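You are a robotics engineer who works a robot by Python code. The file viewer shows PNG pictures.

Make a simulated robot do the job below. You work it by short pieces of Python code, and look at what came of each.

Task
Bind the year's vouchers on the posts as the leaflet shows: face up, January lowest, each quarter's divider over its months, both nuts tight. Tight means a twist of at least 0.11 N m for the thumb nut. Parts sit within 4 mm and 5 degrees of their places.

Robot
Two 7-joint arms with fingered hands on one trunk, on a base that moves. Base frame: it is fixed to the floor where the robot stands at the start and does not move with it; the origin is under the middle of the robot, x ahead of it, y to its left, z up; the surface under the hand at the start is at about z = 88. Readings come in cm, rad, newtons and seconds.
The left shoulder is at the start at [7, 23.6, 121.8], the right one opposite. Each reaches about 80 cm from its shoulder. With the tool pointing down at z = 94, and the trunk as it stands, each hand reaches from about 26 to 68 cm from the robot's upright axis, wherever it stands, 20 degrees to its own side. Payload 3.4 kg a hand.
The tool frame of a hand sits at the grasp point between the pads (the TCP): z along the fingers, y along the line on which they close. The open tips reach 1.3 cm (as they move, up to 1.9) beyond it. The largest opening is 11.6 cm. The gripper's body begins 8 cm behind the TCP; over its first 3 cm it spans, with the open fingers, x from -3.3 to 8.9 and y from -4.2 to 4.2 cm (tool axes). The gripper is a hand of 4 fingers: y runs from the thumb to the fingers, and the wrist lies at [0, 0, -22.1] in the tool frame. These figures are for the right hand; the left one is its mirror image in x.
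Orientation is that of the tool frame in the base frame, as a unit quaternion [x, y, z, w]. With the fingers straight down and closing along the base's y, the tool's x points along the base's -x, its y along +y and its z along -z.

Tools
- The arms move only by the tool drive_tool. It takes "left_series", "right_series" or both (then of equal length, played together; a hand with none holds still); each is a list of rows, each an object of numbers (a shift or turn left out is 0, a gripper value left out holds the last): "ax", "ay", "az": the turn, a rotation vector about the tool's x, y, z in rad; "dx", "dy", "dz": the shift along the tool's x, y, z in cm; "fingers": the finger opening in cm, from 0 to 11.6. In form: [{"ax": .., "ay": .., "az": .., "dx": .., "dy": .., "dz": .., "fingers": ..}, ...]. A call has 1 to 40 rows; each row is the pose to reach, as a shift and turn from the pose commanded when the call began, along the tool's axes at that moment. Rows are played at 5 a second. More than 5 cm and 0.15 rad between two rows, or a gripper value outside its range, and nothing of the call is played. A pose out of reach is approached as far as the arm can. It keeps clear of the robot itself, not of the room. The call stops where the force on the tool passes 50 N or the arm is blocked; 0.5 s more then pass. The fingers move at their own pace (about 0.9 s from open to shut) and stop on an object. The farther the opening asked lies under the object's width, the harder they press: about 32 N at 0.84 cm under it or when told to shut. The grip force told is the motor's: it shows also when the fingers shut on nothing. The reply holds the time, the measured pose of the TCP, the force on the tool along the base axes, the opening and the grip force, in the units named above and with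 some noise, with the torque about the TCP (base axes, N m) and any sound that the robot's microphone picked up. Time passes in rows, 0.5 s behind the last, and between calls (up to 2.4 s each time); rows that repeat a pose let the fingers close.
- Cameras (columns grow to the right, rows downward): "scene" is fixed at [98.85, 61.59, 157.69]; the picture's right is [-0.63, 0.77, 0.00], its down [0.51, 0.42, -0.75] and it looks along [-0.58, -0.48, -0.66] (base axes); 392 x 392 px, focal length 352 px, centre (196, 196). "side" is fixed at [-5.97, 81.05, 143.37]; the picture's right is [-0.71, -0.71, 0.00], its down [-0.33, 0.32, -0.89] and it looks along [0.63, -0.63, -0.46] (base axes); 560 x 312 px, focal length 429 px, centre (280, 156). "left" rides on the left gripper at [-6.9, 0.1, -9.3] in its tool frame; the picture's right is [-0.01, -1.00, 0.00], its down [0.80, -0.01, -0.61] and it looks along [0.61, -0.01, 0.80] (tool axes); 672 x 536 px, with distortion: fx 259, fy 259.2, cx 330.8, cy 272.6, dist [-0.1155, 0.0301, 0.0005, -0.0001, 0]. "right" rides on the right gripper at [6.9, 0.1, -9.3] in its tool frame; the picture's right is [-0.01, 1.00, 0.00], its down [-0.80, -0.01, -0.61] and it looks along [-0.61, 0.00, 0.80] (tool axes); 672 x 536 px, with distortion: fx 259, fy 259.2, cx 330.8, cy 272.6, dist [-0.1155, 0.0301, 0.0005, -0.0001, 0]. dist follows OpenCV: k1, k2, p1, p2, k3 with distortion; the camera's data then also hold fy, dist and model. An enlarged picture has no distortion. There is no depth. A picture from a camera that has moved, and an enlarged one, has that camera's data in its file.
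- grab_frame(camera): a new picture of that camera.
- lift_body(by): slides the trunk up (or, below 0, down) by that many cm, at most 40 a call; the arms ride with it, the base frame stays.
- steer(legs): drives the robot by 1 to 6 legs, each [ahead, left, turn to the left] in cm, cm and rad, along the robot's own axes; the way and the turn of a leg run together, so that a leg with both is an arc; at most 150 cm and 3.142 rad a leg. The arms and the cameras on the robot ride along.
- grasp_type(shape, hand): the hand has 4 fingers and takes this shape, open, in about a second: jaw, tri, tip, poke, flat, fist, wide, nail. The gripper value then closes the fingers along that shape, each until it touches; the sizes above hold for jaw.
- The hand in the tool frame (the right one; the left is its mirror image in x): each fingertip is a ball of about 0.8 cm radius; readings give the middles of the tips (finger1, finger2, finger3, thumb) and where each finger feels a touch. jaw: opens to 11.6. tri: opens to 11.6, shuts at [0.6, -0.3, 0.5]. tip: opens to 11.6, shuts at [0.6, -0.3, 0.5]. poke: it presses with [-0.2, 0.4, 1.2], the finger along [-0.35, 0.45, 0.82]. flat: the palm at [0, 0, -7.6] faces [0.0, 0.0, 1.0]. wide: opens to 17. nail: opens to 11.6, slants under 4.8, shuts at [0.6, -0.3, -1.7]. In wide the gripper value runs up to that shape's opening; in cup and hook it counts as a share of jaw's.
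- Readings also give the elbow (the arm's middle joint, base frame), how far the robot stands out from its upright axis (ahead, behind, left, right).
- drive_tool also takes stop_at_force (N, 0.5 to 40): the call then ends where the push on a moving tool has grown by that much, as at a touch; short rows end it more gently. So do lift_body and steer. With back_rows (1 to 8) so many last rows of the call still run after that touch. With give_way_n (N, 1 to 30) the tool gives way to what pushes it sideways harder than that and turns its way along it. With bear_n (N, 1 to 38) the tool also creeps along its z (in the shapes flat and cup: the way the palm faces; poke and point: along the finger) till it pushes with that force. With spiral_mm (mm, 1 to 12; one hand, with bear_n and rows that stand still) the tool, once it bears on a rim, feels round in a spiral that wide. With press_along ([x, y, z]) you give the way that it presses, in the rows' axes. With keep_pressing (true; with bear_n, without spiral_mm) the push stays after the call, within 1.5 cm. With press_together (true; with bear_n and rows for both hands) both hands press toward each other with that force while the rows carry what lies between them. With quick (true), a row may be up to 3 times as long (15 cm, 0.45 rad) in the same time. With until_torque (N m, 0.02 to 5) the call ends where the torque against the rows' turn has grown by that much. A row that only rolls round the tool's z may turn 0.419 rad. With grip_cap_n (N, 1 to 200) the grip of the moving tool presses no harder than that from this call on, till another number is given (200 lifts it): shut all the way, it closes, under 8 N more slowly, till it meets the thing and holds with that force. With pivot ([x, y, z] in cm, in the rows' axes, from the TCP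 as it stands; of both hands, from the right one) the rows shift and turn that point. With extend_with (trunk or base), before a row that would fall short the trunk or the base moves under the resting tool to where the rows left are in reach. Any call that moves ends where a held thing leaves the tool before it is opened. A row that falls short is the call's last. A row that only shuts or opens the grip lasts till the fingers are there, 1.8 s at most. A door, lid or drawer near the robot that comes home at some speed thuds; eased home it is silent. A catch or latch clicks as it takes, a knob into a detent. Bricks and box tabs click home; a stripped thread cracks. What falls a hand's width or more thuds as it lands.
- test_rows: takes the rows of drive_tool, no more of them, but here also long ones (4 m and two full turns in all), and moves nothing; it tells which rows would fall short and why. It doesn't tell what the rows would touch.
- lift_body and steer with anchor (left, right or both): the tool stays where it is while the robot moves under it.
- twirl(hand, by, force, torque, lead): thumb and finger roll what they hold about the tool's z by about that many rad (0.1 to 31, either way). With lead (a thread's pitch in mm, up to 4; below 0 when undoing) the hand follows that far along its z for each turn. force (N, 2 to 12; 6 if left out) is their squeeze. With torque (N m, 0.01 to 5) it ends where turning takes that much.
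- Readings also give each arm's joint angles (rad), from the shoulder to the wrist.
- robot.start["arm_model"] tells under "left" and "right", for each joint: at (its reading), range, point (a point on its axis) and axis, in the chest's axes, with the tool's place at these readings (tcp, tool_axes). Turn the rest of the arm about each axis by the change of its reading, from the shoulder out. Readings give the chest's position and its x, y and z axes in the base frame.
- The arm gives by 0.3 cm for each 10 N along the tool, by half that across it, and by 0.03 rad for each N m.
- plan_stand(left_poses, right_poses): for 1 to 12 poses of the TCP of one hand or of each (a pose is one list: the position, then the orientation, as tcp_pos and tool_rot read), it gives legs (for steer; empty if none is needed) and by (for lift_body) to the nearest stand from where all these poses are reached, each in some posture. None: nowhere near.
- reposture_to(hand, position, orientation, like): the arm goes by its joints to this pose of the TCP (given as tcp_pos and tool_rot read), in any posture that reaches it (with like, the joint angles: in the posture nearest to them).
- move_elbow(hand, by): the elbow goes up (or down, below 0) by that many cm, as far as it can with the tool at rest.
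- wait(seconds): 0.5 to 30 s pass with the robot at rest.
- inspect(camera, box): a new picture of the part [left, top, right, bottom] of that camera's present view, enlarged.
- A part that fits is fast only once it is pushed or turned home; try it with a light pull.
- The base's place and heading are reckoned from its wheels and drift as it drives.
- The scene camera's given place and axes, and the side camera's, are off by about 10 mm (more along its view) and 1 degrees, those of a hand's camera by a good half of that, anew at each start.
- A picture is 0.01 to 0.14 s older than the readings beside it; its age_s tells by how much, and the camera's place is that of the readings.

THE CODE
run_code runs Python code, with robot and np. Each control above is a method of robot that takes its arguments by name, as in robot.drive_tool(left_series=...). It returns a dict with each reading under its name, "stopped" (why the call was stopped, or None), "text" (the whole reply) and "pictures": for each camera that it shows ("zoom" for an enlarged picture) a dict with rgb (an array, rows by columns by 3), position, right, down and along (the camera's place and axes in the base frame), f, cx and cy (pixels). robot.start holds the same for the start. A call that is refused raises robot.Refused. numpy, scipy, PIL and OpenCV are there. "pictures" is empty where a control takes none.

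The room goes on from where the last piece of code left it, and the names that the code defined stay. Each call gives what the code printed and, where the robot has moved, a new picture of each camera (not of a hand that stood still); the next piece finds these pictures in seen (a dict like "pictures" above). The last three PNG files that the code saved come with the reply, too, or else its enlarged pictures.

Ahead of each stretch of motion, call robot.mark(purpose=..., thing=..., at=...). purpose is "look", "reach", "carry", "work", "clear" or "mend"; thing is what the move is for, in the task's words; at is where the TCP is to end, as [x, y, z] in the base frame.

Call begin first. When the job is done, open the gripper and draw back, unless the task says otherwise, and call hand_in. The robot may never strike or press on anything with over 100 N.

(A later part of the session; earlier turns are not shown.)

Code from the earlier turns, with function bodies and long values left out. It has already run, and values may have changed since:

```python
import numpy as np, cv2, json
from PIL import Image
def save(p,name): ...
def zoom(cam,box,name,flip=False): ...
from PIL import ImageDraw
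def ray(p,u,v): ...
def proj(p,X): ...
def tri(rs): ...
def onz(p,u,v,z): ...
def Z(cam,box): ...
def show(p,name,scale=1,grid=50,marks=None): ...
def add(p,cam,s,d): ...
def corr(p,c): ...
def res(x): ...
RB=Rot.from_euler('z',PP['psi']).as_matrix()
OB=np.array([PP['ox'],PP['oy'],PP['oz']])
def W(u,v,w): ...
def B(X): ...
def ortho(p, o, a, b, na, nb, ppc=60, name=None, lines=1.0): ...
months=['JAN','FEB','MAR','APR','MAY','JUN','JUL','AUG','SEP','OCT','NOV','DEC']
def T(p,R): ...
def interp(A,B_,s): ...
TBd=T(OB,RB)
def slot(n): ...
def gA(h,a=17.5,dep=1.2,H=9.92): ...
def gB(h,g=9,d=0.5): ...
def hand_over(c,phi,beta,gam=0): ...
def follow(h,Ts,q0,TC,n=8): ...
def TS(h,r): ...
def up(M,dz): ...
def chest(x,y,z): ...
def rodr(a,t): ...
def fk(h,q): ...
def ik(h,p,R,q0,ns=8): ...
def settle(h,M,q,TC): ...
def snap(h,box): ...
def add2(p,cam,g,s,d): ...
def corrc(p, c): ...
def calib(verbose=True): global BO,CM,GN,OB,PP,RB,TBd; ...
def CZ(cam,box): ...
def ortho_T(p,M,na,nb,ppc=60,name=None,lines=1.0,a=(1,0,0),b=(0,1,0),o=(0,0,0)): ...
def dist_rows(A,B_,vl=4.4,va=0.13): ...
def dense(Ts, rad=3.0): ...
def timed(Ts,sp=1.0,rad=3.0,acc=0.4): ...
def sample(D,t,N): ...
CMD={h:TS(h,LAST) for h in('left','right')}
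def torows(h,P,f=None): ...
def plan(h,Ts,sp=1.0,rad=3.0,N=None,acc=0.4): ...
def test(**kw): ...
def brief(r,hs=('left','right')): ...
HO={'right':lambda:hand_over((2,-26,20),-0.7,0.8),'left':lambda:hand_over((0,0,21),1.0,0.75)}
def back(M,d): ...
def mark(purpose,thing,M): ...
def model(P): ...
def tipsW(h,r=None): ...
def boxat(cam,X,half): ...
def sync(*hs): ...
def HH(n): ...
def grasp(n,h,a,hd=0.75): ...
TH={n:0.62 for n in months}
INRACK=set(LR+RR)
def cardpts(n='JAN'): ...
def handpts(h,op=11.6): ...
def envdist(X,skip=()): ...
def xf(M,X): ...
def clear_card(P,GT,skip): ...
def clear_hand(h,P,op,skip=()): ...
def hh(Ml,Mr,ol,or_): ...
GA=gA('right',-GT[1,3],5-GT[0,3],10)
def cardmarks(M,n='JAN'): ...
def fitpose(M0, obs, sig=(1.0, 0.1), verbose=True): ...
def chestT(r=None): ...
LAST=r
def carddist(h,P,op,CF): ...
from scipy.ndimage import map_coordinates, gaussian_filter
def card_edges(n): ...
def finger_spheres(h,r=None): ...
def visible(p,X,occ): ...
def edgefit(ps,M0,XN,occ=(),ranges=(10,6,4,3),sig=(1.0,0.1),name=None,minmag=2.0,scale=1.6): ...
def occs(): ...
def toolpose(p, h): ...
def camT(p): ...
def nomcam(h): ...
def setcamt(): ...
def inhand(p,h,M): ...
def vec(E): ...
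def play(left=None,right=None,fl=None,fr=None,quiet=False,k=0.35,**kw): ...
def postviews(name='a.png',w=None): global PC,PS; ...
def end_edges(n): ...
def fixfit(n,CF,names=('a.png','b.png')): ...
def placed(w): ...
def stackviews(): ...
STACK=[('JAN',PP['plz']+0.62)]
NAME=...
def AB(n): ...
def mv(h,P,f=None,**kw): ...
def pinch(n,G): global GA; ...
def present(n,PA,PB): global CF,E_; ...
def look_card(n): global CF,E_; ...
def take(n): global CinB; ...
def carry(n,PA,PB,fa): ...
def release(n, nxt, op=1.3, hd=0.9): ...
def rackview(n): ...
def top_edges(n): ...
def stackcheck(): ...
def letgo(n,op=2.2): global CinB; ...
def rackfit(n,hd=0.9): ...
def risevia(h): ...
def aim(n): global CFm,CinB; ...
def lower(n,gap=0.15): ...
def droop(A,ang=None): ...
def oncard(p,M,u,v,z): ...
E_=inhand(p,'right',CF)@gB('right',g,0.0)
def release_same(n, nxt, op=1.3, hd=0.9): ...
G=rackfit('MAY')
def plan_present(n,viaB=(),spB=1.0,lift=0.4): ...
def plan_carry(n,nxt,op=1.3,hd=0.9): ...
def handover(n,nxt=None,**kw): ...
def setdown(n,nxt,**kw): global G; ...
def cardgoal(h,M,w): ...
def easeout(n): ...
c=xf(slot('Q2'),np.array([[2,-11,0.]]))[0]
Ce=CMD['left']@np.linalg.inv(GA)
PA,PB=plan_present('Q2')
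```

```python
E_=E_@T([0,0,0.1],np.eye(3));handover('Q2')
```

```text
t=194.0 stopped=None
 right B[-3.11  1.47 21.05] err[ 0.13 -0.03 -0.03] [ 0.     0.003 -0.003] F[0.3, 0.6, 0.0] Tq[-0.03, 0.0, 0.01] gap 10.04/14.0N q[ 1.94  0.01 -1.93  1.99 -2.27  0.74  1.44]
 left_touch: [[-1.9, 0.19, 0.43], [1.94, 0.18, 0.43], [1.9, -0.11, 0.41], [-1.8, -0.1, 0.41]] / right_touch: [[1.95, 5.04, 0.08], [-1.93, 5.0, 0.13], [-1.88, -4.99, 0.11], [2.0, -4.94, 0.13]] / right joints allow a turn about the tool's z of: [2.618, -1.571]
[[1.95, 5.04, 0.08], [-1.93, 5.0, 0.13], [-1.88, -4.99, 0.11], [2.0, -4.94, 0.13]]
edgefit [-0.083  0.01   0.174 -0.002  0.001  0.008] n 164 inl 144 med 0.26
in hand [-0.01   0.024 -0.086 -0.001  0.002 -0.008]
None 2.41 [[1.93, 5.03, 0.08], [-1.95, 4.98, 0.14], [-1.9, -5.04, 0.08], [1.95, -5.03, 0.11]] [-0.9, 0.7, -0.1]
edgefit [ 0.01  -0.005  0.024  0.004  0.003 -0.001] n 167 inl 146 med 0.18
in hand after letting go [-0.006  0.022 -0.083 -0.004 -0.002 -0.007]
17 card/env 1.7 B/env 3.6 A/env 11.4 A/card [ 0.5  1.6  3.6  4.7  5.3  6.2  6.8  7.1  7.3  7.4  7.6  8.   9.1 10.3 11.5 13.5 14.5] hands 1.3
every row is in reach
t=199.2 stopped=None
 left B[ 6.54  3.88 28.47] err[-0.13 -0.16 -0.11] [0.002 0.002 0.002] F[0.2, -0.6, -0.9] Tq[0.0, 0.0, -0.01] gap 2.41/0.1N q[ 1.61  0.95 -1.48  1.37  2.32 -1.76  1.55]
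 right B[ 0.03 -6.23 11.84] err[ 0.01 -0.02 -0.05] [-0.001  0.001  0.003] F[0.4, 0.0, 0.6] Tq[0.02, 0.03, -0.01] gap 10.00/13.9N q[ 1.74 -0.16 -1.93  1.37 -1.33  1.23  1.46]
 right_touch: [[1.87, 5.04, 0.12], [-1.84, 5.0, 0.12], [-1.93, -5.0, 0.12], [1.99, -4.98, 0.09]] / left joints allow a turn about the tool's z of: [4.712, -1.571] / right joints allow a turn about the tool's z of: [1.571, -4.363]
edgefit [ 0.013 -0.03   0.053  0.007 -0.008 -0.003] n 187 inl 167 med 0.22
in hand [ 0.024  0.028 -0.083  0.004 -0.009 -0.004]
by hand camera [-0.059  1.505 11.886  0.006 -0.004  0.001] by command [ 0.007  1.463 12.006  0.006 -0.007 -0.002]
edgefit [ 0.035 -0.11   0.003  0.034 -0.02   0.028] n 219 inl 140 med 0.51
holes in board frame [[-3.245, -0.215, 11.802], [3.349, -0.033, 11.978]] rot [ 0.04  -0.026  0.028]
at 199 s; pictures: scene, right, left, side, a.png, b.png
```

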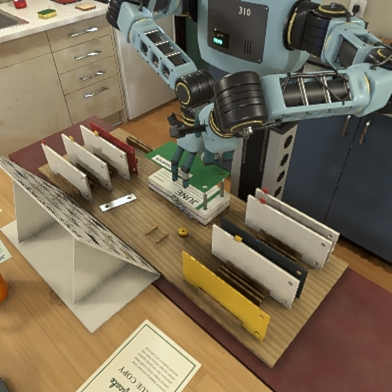

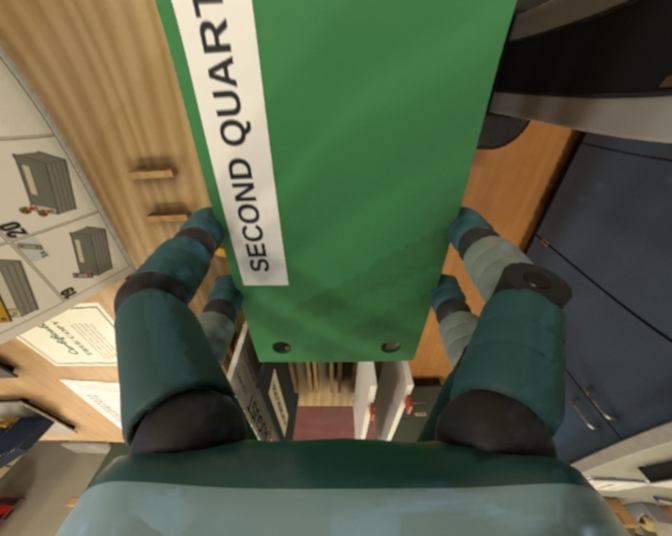

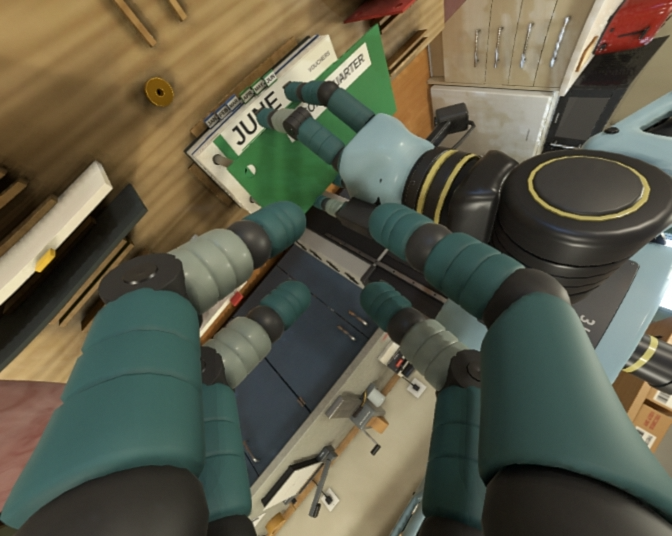

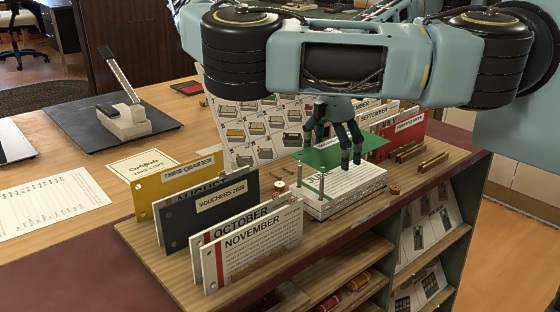

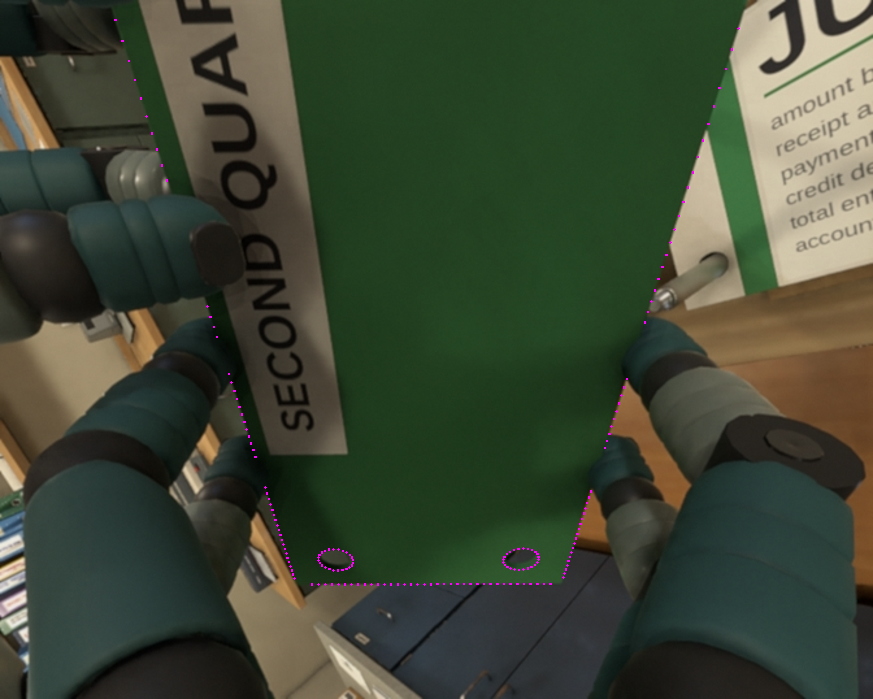

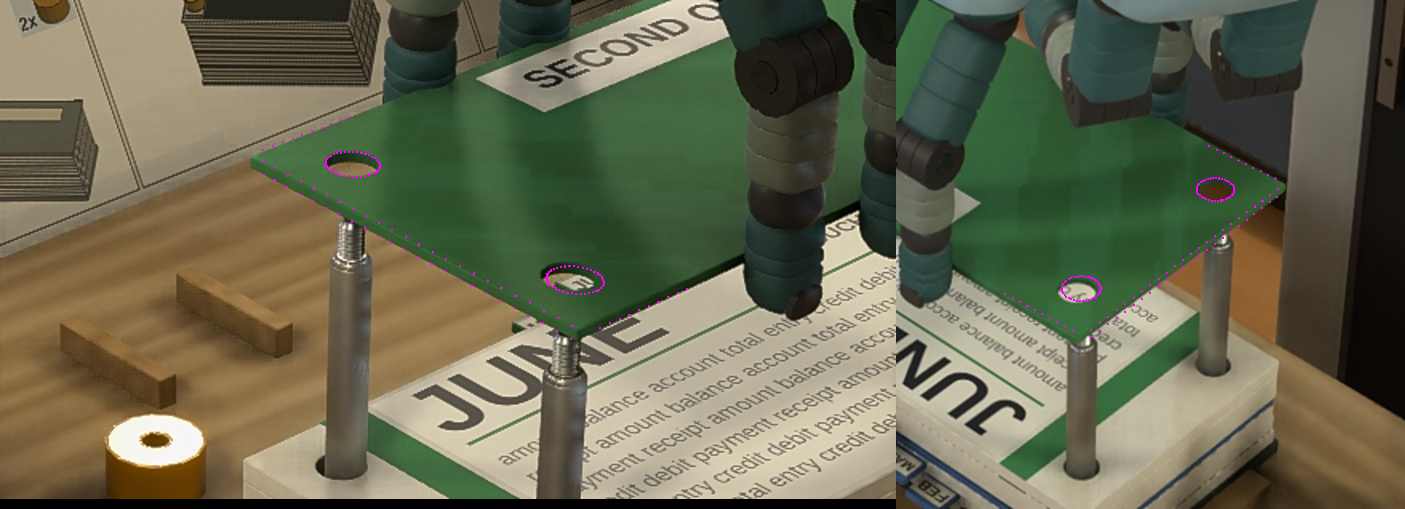

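```python
def vis_edges(n,M,p):
    t=TH[n]/2;X,N=end_edges(n);X=list(X);N=list(N);o=xf(np.linalg.inv(M),p['position'][None])[0];H=5.18 if n=='COV' else 5.0
    sg=np.sign(o[0])
    for s in np.arange(0.4,3.4,0.3): X.append((sg*H,-s,-t));N.append((1,0,0))
    for c in(-3.3,3.3):
        for a in np.linspace(0,2*np.pi,40,endpoint=False):
            P=np.array([c+.6*np.cos(a),-1.5+.6*np.sin(a),-t]);Q=P+(o-P)*(2*t)/(o[2]+t)
            if np.hypot(Q[0]-c,Q[1]+1.5)<0.57: X.append(P);N.append((np.cos(a),np.sin(a),0))
    return np.array(X),np.array(N,float)
def gridfit(ps,M,XNs,occ,rng=0.48):
    G_=[];D=[]
    for p,(X,N) in zip(ps,XNs):
        Xw=xf(M,X);ok=visible(p,Xw,occ);Xw=Xw[ok];uv=proj(p,Xw)
        tt=proj(p,Xw+.01*np.cross([0,0,1.],N[ok])@M[:3,:3].T)-uv;tt/=np.linalg.norm(tt,axis=1)[:,None];nn=np.c_[tt[:,1],-tt[:,0]]
        im=np.sqrt(p['rgb'].astype(float)+8)
        gx=[gaussian_filter(im[...,c],1.0,order=(0,1)) for c in range(3)];gy=[gaussian_filter(im[...,c],1.0,order=(1,0)) for c in range(3)]
        # score map over image shifts
        s=np.arange(-26,26.1,0.5);SX,SY=np.meshgrid(s,s);sc=np.zeros(SX.shape)
        for q,m in zip(uv,nn):
            co=[q[1]+SY-.5,q[0]+SX-.5];g=sum((map_coordinates(gx[c],co,order=1)*m[0]+map_coordinates(gy[c],co,order=1)*m[1])**2 for c in range(3))
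            sc+=np.minimum(np.sqrt(g),0.8)**0.7
        c=Xw.mean(0);J=np.array([(proj(p,c+0.01*RB[:,k])[0]-proj(p,c)[0])/0.01 for k in range(3)]).T
        G_.append((sc/len(uv),J))
    a=np.arange(-rng,rng+.001,0.015);U=np.stack(np.meshgrid(a,a,a,indexing='ij'),-1).reshape(-1,3);tot=0
    for sc,J in G_:
        sh=U@J.T;tot=tot+map_coordinates(sc,[(sh[:,1]+26)*2,(sh[:,0]+26)*2],order=1)
    i=tot.argmax();print('gridfit',U[i],'score',tot[i].round(3),'single best',[sc.max().round(3) for sc,J in G_],'median',np.median(tot).round(3))
    M2=M.copy();M2[:3,3]+=RB@U[i];return M2
def fixfit(n,CF,names=('b.png',)):
    postviews();XNs=[vis_edges(n,CF,p) for p in(PS,PC)]
    M=gridfit([PS,PC],CF,XNs,occs())
    ims=[]
    for p,s,XN in((PS,1.6,XNs[0]),(PC,1.3,XNs[1])):
        im=Image.fromarray(p['rgb']);im=im.resize((int(im.width*s),int(im.height*s)),Image.BICUBIC);d=ImageDraw.Draw(im)
        for u,v in proj(p,xf(M,XN[0]))*s: d.point([(u-.5,v-.5)],fill=(255,0,255))
        ims.append(im)
    I=Image.new('RGB',(ims[0].width+ims[1].width,max(i.height for i in ims)));I.paste(ims[0],(0,0));I.paste(ims[1],(ims[0].width,0));I.save(names[0])
    Mb=np.linalg.inv(TBd)@M
    print('holes in board frame',xf(Mb,np.array([[-3.3,-1.5,0],[3.3,-1.5,0]])).round(3).tolist(),'rot',vec(Mb)[3:])
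    return M
aim('Q2')
```

```text
edgefit [-0.     0.003 -0.001 -0.     0.     0.   ] n 189 inl 174 med 0.25
in hand [ 0.021  0.028 -0.083  0.004 -0.009 -0.004]
by hand camera [-0.06   1.508 11.886  0.006 -0.004  0.001] by command [ 0.007  1.465 12.006  0.006 -0.007 -0.001]
gridfit [ 0.18  -0.105 -0.015] score 1.417 single best [np.float64(0.75), np.float64(0.67)] median 0.672
holes in board frame [[-3.146, -0.118, 11.903], [3.453, -0.119, 11.94]] rot [ 0.006 -0.006 -0.   ]
at 199 s; pictures: b.png
```

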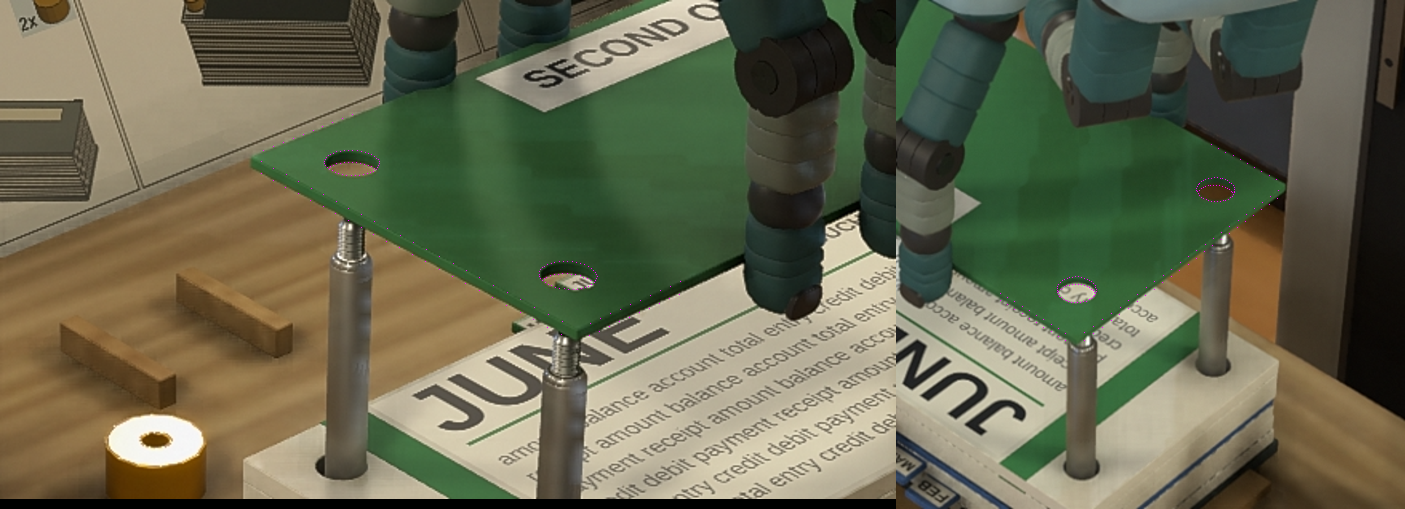

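```python
setdown('Q2','JUL',hd=1.0)
```

```text
lower to 5.38 gap 0.83 rows 13
t=202.4 stopped=None
 right B[-0.11 -6.05  5.4 ] err[0.04 0.11 0.03] [-0.     0.003  0.002] F[0.1, 0.8, -0.6] Tq[0.06, -0.01, -0.03] gap 10.00/14.4N q[ 1.61 -0.22 -2.03  1.28 -1.39  1.14  1.45]
 right_touch: [[1.9, 5.03, 0.26], [-1.88, 5.01, 0.19], [-1.9, -5.01, 0.15], [1.88, -5.02, 0.15]] / right joints allow a turn about the tool's z of: [1.571, -4.363]
edgefit [0.003 0.006 0.042 0.006 0.003 0.   ] n 184 inl 161 med 0.23
in hand [ 0.015  0.025 -0.081  0.001 -0.014 -0.004] on board [-0.184  1.567  5.561  0.007  0.005  0.001]
edgefit [0.002 0.003 0.043 0.006 0.002 0.   ] n 183 inl 165 med 0.23
14 every row is in reach [ 2.8  3.5  3.7  6.7 10.5  8.   4.6  2.9  2.7  2.6  2.7  2.5  1.   0.4]
t=207.6 stopped=None
 right B[  6.7  -42.08  11.98] err[ 0.   -0.16 -0.01] [ 0.001 -0.001 -0.002] F[-0.4, 0.7, -0.3] Tq[-0.01, 0.03, 0.01] gap 1.23/0.0N q[ 1.87  0.91 -2.13  1.85 -1.48  1.22  0.87]
 right joints allow a turn about the tool's z of: [2.094, -3.84]
edgefit [ 0.127  0.036 -0.17  -0.01   0.002 -0.009] n 293 inl 242 med 0.25
Q2 centre off [0.03 0.04 4.64] expected top 4.7 rot [-0.01   0.002 -0.009]
edgefit [-0.041  0.     0.254 -0.     0.    -0.001] n 152 inl 150 med 0.25
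top edge in tool frame [-0.02 -0.03  1.83]
 by command [-0.05  0.    2.02]
at 208 s; pictures: scene, right, side, a.png, b.png, c.png
```

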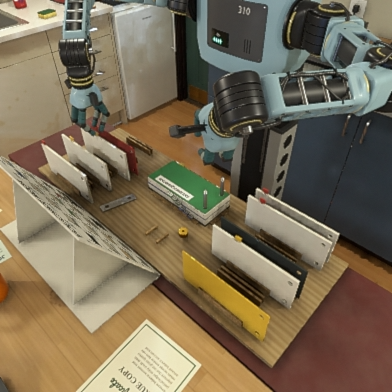

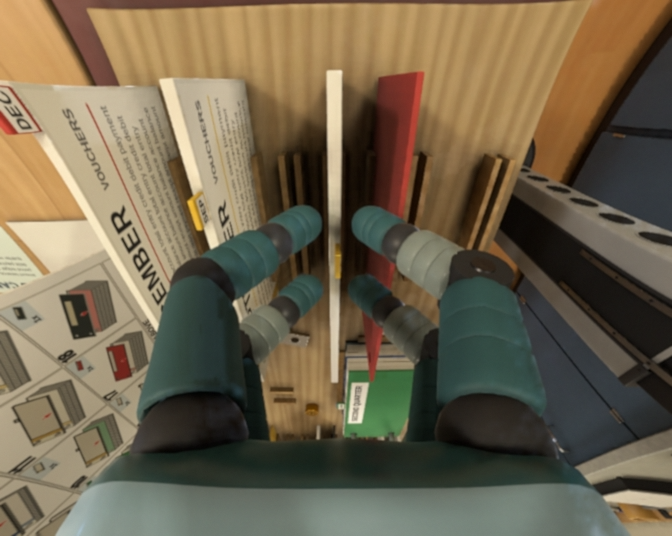

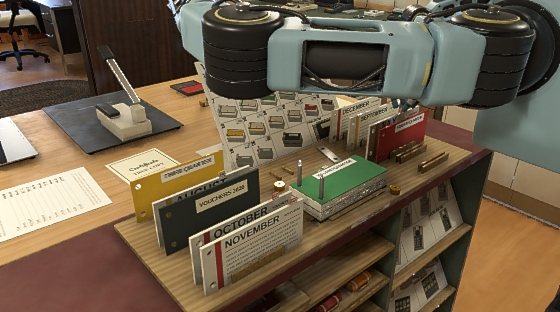

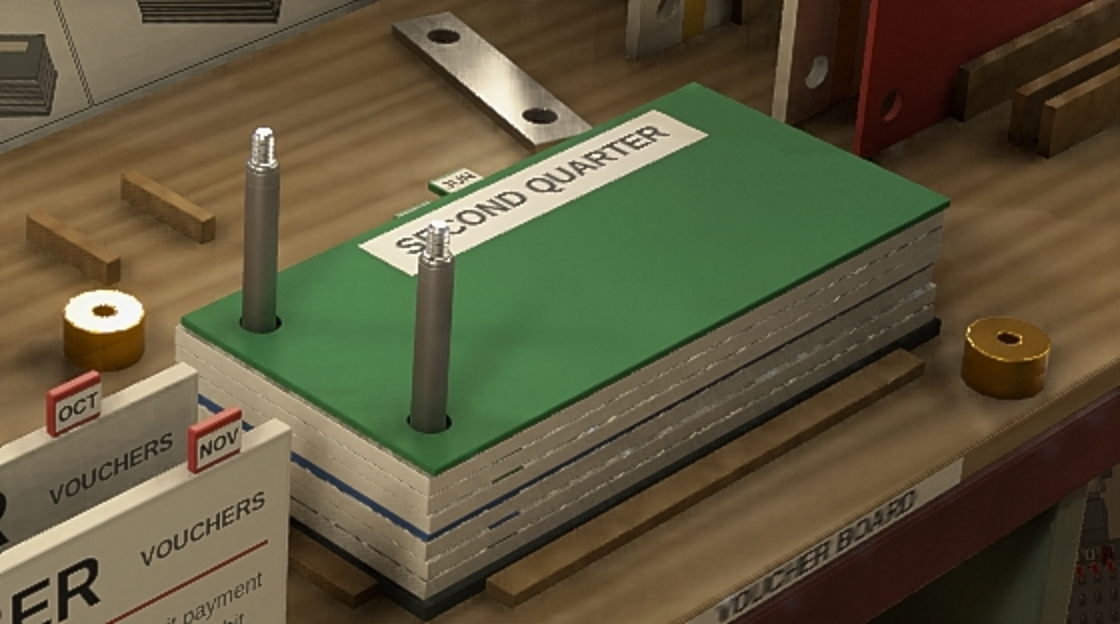

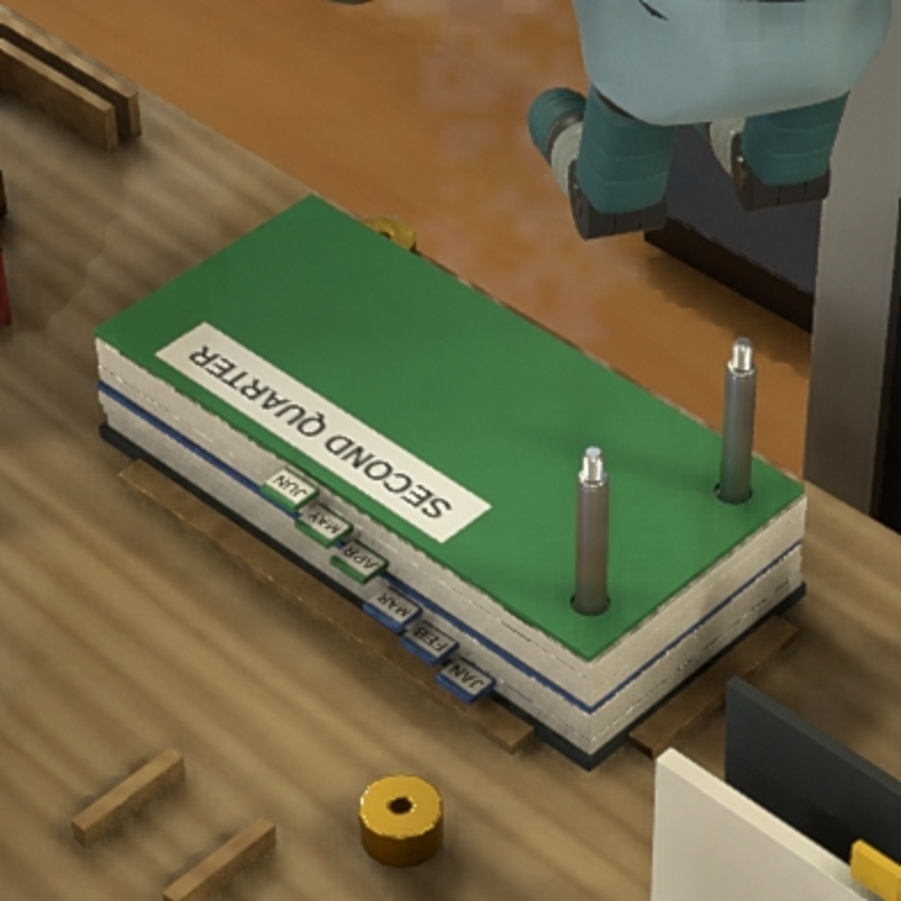

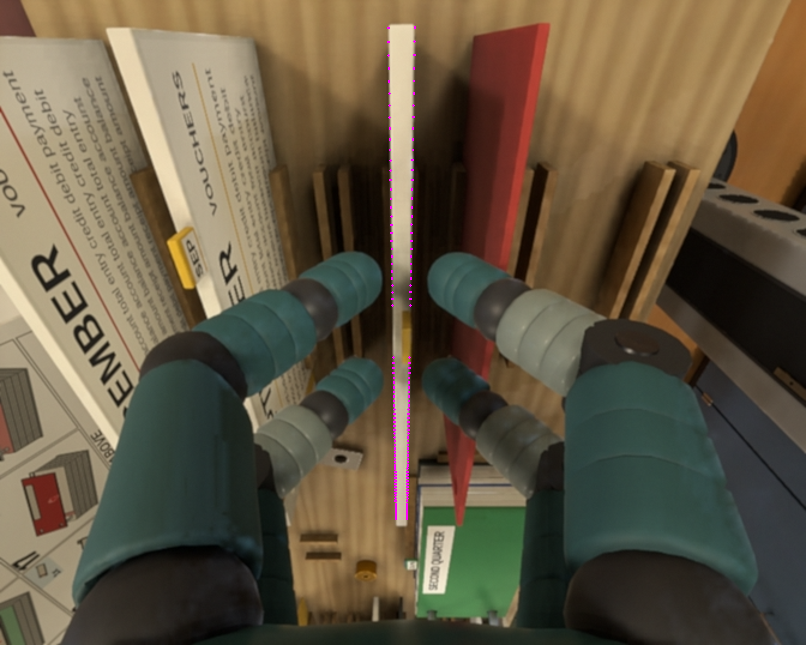

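```python
def fetch(n,nxt=None,thin=False,**kw):
    A,Bh=AB(n);global E_
    pinch(n,G)
    if thin: easeout(n)
    PA,PB=plan_present(n,risevia(Bh));present(n,PA,PB)
    assert all(t is not None for t in LAST[A+'_touch']) and len(LAST[A+'_touch'])==4
    if thin: E_=E_@T([0,0,0.05],np.eye(3))
    handover(n,nxt,**kw)
fetch('JUL')
```

```text
t=210.5 stopped=None
 right B[  6.76 -41.95   9.39] err[ 0.    0.02 -0.01] [ 0.001 -0.001 -0.001] F[0.3, 0.4, -0.8] Tq[0.0, 0.02, 0.02] gap 0.24/25.4N q[ 1.83  0.88 -2.17  1.82 -1.5   1.15  0.87]
 right_touch: [[1.93, 0.31, 0.41], [-1.95, 0.36, 0.46], [-1.87, -0.27, 0.38], [1.95, -0.31, 0.38]] / right joints allow a turn about the tool's z of: [2.094, -3.84]
grip in card [  4.411 -14.442  -0.062]
21 card/env, B/env, B/card, hands [2.7 8.1 1.3 1.1] every row is in reach
t=212.0 stopped=stopped in row 6 (right hand): the held thing left the tool; the commanded pose is now the measured one
 left B[ 6.24  0.67 27.99] err[0. 0. 0.] [0. 0. 0.] F[-0.4, 0.4, -0.3] Tq[0.01, 0.02, 0.0] gap 11.56/0.0N q[ 1.61  0.95 -1.45  1.54  2.19 -1.66  1.44]
 right B[  6.82 -42.04  16.36] err[0. 0. 0.] [0. 0. 0.] F[0.2, -0.1, -0.1] Tq[-0.04, -0.04, -0.05] gap 0.18/24.8N q[ 1.96  0.94 -2.1   1.87 -1.41  1.31  0.85]
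 left joints allow a turn about the tool's z of: [4.538, -1.571] / right joints allow a turn about the tool's z of: [2.269, -3.84] / stopped in row 6 (right hand): the held thing left the tool; the commanded pose is now the measured one
Traceback (most recent call last):
  File "code77", line 10, in <module>
    fetch('JUL')
    ~~~~~^^^^^^^
  File "code77", line 6, in fetch
    PA,PB=plan_present(n,risevia(Bh));present(n,PA,PB)
                                      ~~~~~~~^^^^^^^^^
  File "code39", line 6, in present
    assert not r['stopped']
           ^^^^^^^^^^^^^^^^
AssertionError
at 212 s; pictures: scene, right, left, side
```

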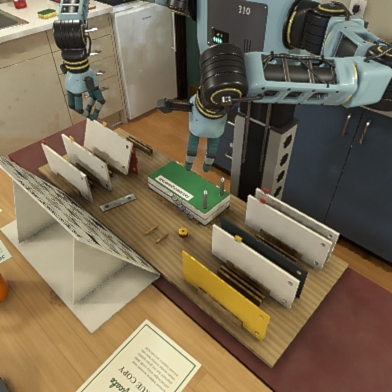

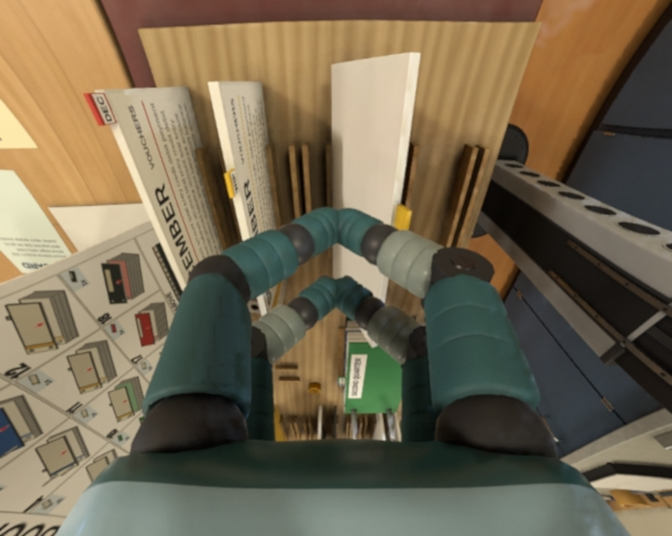

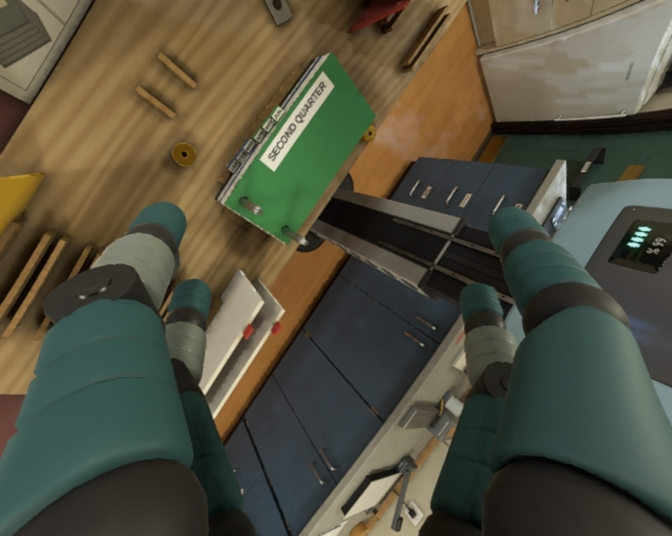

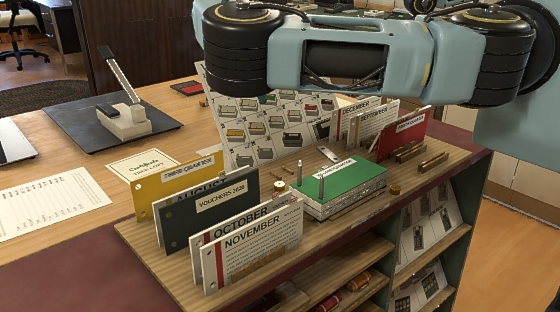

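```python
INRACK.add('JUL')
print(LAST['text'])
c=W(5,-38,6)
pR=CZ('right',[260,20,500,400]);show(pR,'a.png',1.8)
pS=CZ('side',boxat('side',c,(50,32)));show(pS,'b.png',2.2)
pC=CZ('scene',boxat('scene',c,40));show(pC,'c.png',2.6)
```

```text
t: 212.0
left_tcp_pos: [51.46, 22.6, 117.48]
left_tool_rot: [0.403, 0.866, -0.293, -0.046]
left_ft_force: [-0.4, 0.4, -0.3]
left_wrist_torque: [0.01, 0.02, 0.0]
left_finger_gap: 11.56
left_finger_force: 0.0
left_shape: jaw
left_fingertips: [[-1.9, 6.56, 0.49], [1.89, 6.56, 0.47], [1.8, -6.6, 0.46], [-1.88, -6.57, 0.32]]
left_joint angles: [1.611, 0.948, -1.447, 1.543, 2.192, -1.658, 1.438]
left_elbow: [32.71, 49.29, 131.28]
right_tcp_pos: [49.24, -20.06, 105.85]
right_tool_rot: [-0.682, 0.731, -0.001, 0.001]
right_ft_force: [0.2, -0.1, -0.1]
right_wrist_torque: [-0.04, -0.04, -0.05]
right_finger_gap: 0.18
right_finger_force: 24.8
right_shape: jaw
right_fingertips: [[1.9, 0.46, 0.27], [-1.96, 0.35, 0.21], [-1.93, -0.44, 0.32], [1.95, -0.42, 0.19]]
right_joint angles: [1.962, 0.935, -2.1, 1.866, -1.412, 1.306, 0.85]
right_elbow: [25.44, -38.9, 135.74]
left joints allow a turn about the tool's z of: [4.538, -1.571]
right joints allow a turn about the tool's z of: [2.269, -3.84]
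trunk travel left (down, up): [-80.6, 13.4]
robot x, y, heading: [4.64, 6.86, -0.069]
stands out: [57.8, 26.3, 50.9, 51.6]
chest position: [4.93, 7.0, 130.12]
chest axes: [[0.9977, -0.0677, -0.0038], [0.0677, 0.9977, -0.0005], [0.0038, 0.0003, 1.0]]
stopped in row 6 (right hand): the held thing left the tool; the commanded pose is now the measured one
at 212 s; pictures: a.png, b.png, c.png
```

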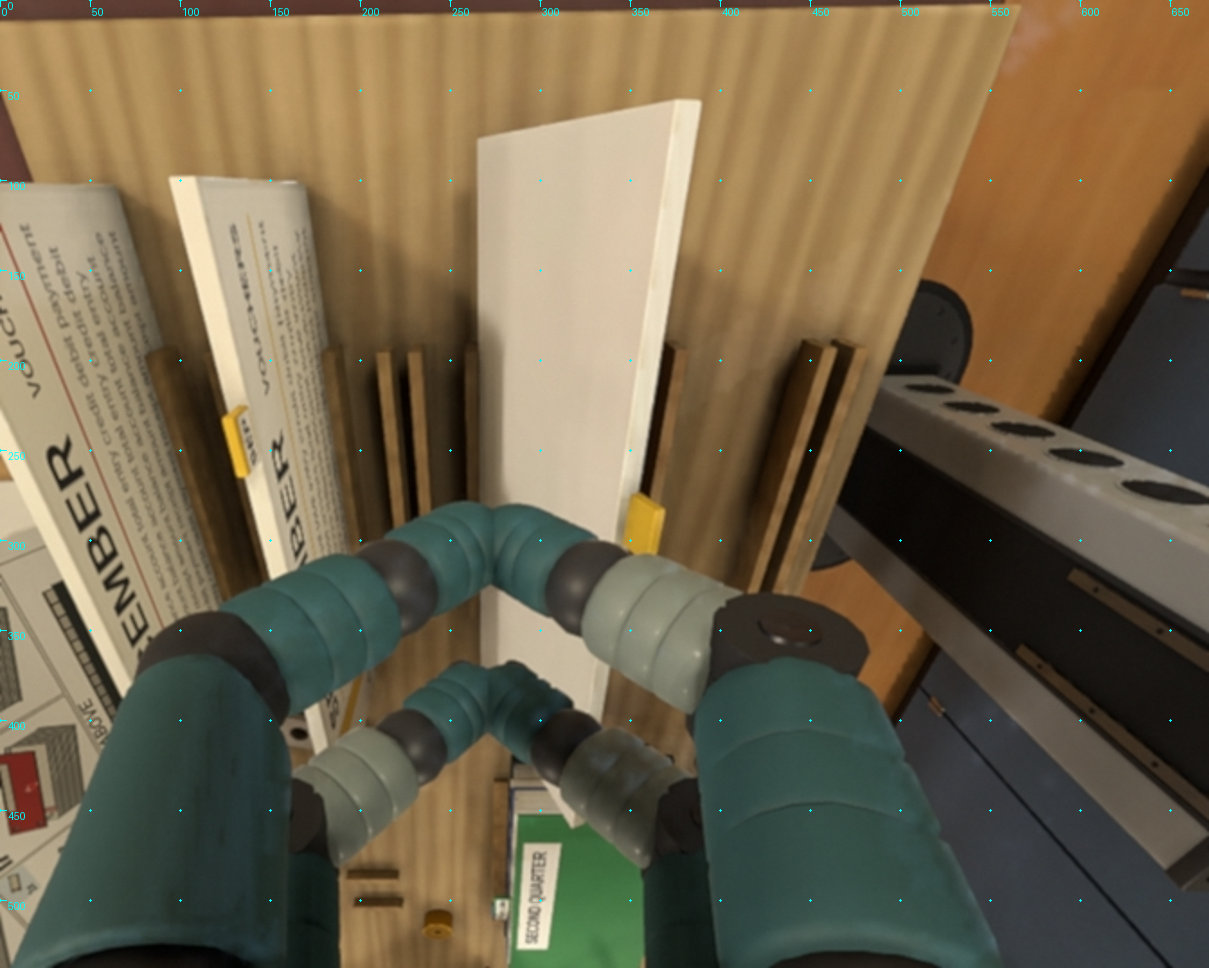

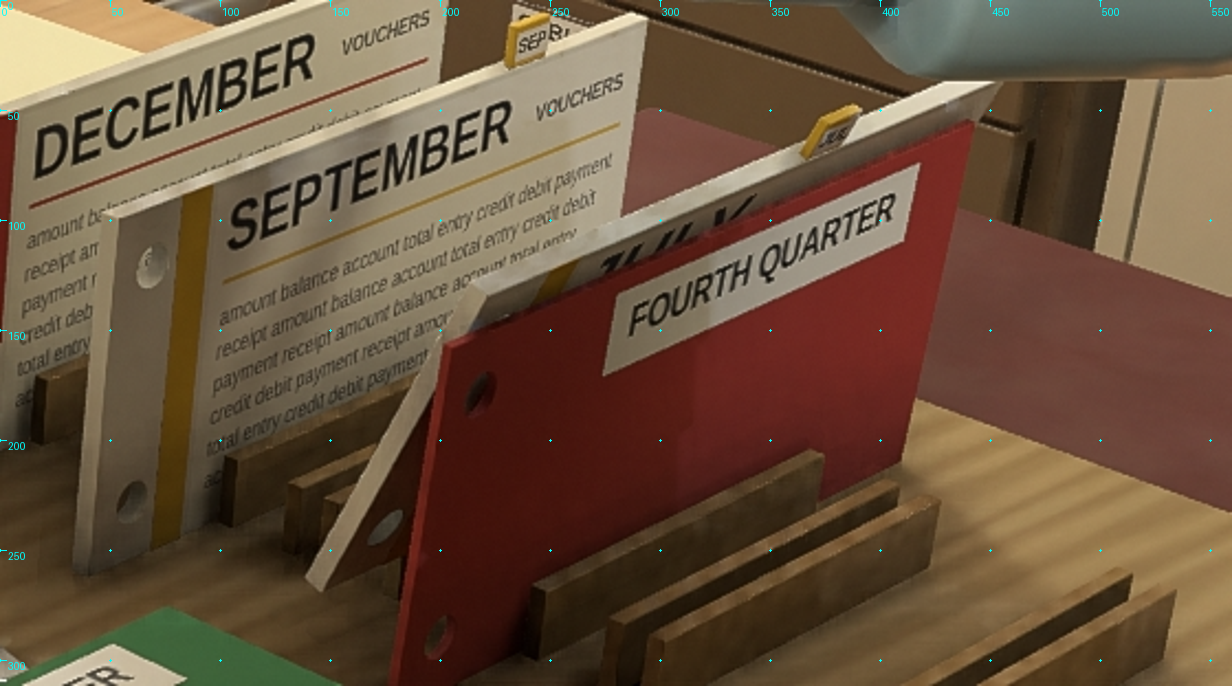

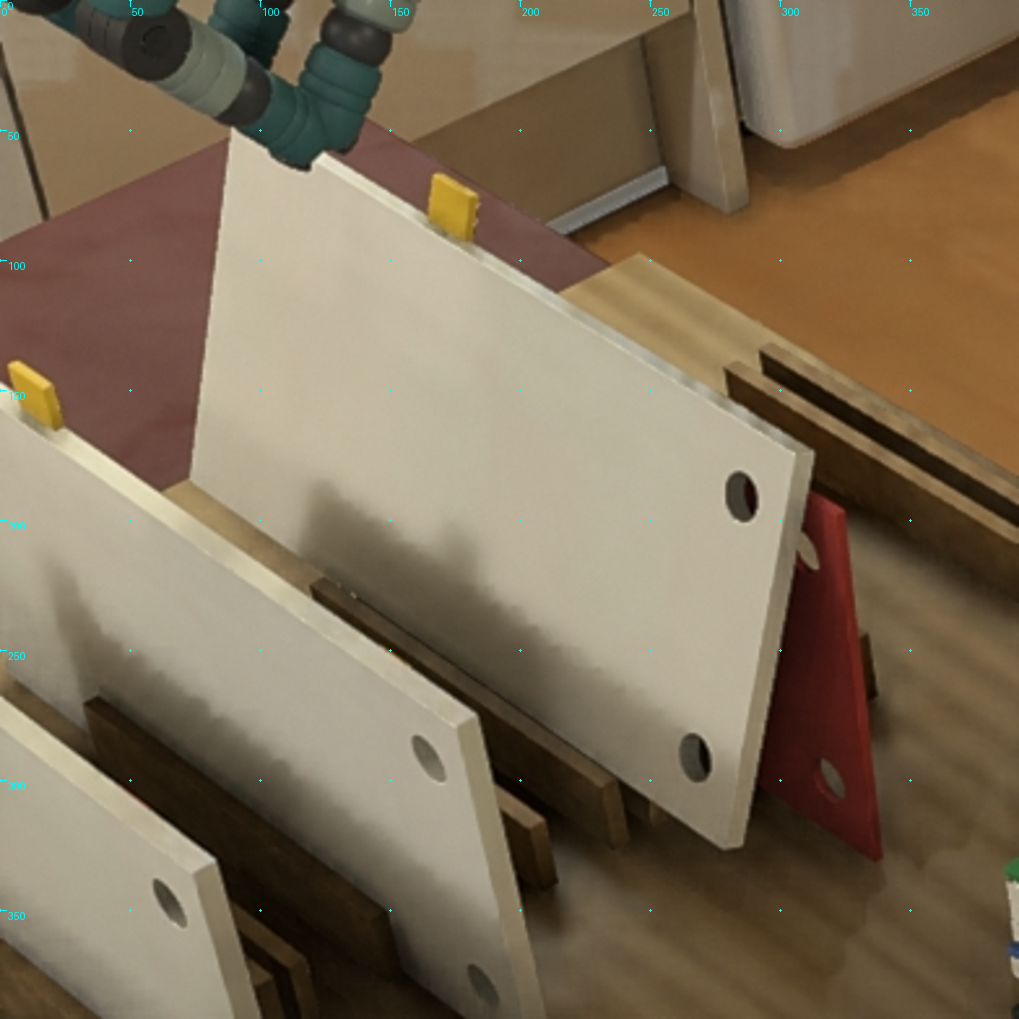

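```python
t=0.3
ob=[(pR,(5,-22,-t),676/1.8,99/1.8),(pR,(5,-22,t),701/1.8,101/1.8),(pR,(-5,-22,-t),478/1.8,139/1.8)]
ob+=[(pS,X,u/2.2,v/2.2) for X,u,v in[((5,0,-t),468,283),((5,0,t),486,291),((-5,0,-t),305,577),((-5,0,t),321,591)]]
ob+=[(pC,X,u/2.6,v/2.6) for X,u,v in[((5,-22,-t),231,130),((-5,-22,-t),190,480),((5,0,-t),797,455),((5,0,t),814,451),((-5,0,-t),724,850),((-5,0,t),742,847),((3.3,-1.5,-t),742,496),((-3.3,-1.5,-t),695,758)]]
CJ=fitpose(slot('JUL'),ob,sig=(10,1))
print(B(xf(CJ,np.array([[5,0,0],[5,-22,0],[-5,0,0],[-5,-22,0.]]))))
t=.15
ob=[(pS,X,u/2.2,v/2.2) for X,u,v in[((5,0,t),450,346),((5,-22,t),974,122),((-5,-22,t),901,464),((3.3,-1.5,t),481,395),((-3.3,-1.5,t),440,638)]]
ob+=[(pC,X,u/2.6,v/2.6) for X,u,v in[((5,0,-t),839,512),((-5,0,-t),876,860),((-3.3,-1.5,-t),829,779)]]
C4_=fitpose(slot('Q4'),ob,sig=(10,1))
q=xf(C4_,np.array([[5,0,0],[5,-22,0],[-5,0,0],[-5,-22,0.]]));print(B(q));print('Q4 corners in JUL frame',xf(np.linalg.inv(CJ),q))
```

```text
fit [ 1.576 -0.83   1.778 -0.011 -0.384 -0.006] rms 2.094974799802492
[[  3.046 -28.371  11.196]
 [  2.833 -50.369  11.022]
 [  6.79  -28.334   1.924]
 [  6.577 -50.332   1.749]]
fit [ 0.043  0.087  0.212  0.002 -0.039 -0.004] rms 0.6003411994496646
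[[  3.002 -27.455  10.023]
 [  3.055 -49.455   9.937]
 [  3.387 -27.416   0.03 ]
 [  3.441 -49.415  -0.055]]
Q4 corners in JUL frame [[  3.925   0.906   0.492]
 [  3.908 -21.092   0.211]
 [ -5.485   0.87    3.875]
 [ -5.502 -21.128   3.594]]
at 212 s; pictures: none, as the robot has not moved
```

```python
t=0.3
ob=[(pR,(5,-22,-t),676/1.8,99/1.8),(pR,(5,-22,t),701/1.8,101/1.8),(pR,(-5,-22,-t),478/1.8,139/1.8)]
ob+=[(pS,X,u/2.2,v/2.2) for X,u,v in[((5,0,-t),468,283),((5,0,t),486,291),((-5,0,-t),305,577),((-5,0,t),321,591)]]
ob+=[(pC,X,u/2.6,v/2.6) for X,u,v in[((5,-22,-t),231,130),((-5,-22,-t),190,480),((5,0,-t),797,455),((5,0,t),814,451),((-5,0,-t),724,850),((-5,0,t),742,847),((3.3,-1.5,-t),742,496),((-3.3,-1.5,-t),695,758)]]
print(np.array([proj(p,xf(CJ,np.array([X],float)))[0]-[u,v] for p,X,u,v in ob]).round(1).tolist(),pR['age_s'],pS['age_s'],pC['age_s'])
CJ=fitpose(CJ,ob[3:],sig=(10,1));print(B(xf(CJ,np.array([[5,0,0],[5,-22,0],[-5,0,0],[-5,-22,0.]]))))
print(xf(inhand(pR,'right',CJ),np.array([[5,-22,0.3],[-5,-22,-.3]])),[oncard(pR,CJ,u/1.8,v/1.8,z) for u,v,z in[(701,101,.3),(478,139,-.3)]])
print([B(onz(pR,u/1.8,v/1.8,OB[2]+w)) for u,v,w in[(169,177,10),(196,177,10),(701,101,11.0),(676,99,11.2)]])
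```

```text
[[-1.8, -2.2], [-1.0, -2.4], [-1.9, -0.8], [-0.8, -2.4], [-0.7, 1.3], [-2.4, 0.1], [-2.0, 1.0], [4.6, -7.1], [3.3, 1.4], [0.4, -0.5], [1.8, 0.3], [0.7, 0.6], [1.5, 0.4], [0.7, 0.7], [1.0, 0.4]] 0.034 0.069 0.071
fit [-0.045 -0.122  0.023  0.01   0.002 -0.005] rms 1.550084294526848
[[  3.051 -28.52   11.149]
 [  3.084 -50.519  10.945]
 [  6.774 -28.428   1.868]
 [  6.806 -50.427   1.664]]
[[ 8.488  3.778  5.619]
 [ 8.376 -0.484 14.684]] [array([  5.503, -21.748,   0.3  ]), array([ -4.095, -21.822,  -0.3  ])]
[array([ 13.338, -49.323,  10.   ]), array([ 12.761, -49.316,  10.   ]), array([  2.535, -50.297,  11.   ]), array([  3.059, -50.313,  11.2  ])]
at 212 s; pictures: none, as the robot has not moved
```

```python
Rv=(slot('JUL')@gA('right'))[:3,:3]
def RP(u,v,w): return T(W(u,v,w),Rv)
vj=-28.42-13.65
mark('mend',NAME['JUL'],RP(6.7,vj,11))
P=plan('right',[RP(2.9,vj,14.0),RP(2.9,vj,11.65)],[0.4,0.2],rad=1.2)
r=mv('right',P,1.7,stop_at_force=4)
pR=CZ('right',[260,20,500,400]);show(pR,'a.png',1.6)
pS=CZ('side',boxat('side',W(4,-40,10),(50,32)));show(pS,'b.png',2.2)
```

```text
t=215.3 stopped=None
 right B[  2.8  -42.24  11.69] err[-0.1  -0.17  0.04] [ 0.    -0.003 -0.004] F[0.2, 0.7, 0.0] Tq[-0.03, -0.01, 0.0] gap 1.73/0.1N q[ 1.9   1.02 -2.16  2.02 -1.55  1.22  0.95]
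 right joints allow a turn about the tool's z of: [2.094, -3.84]
at 215 s; pictures: scene, right, side, a.png, b.png
```

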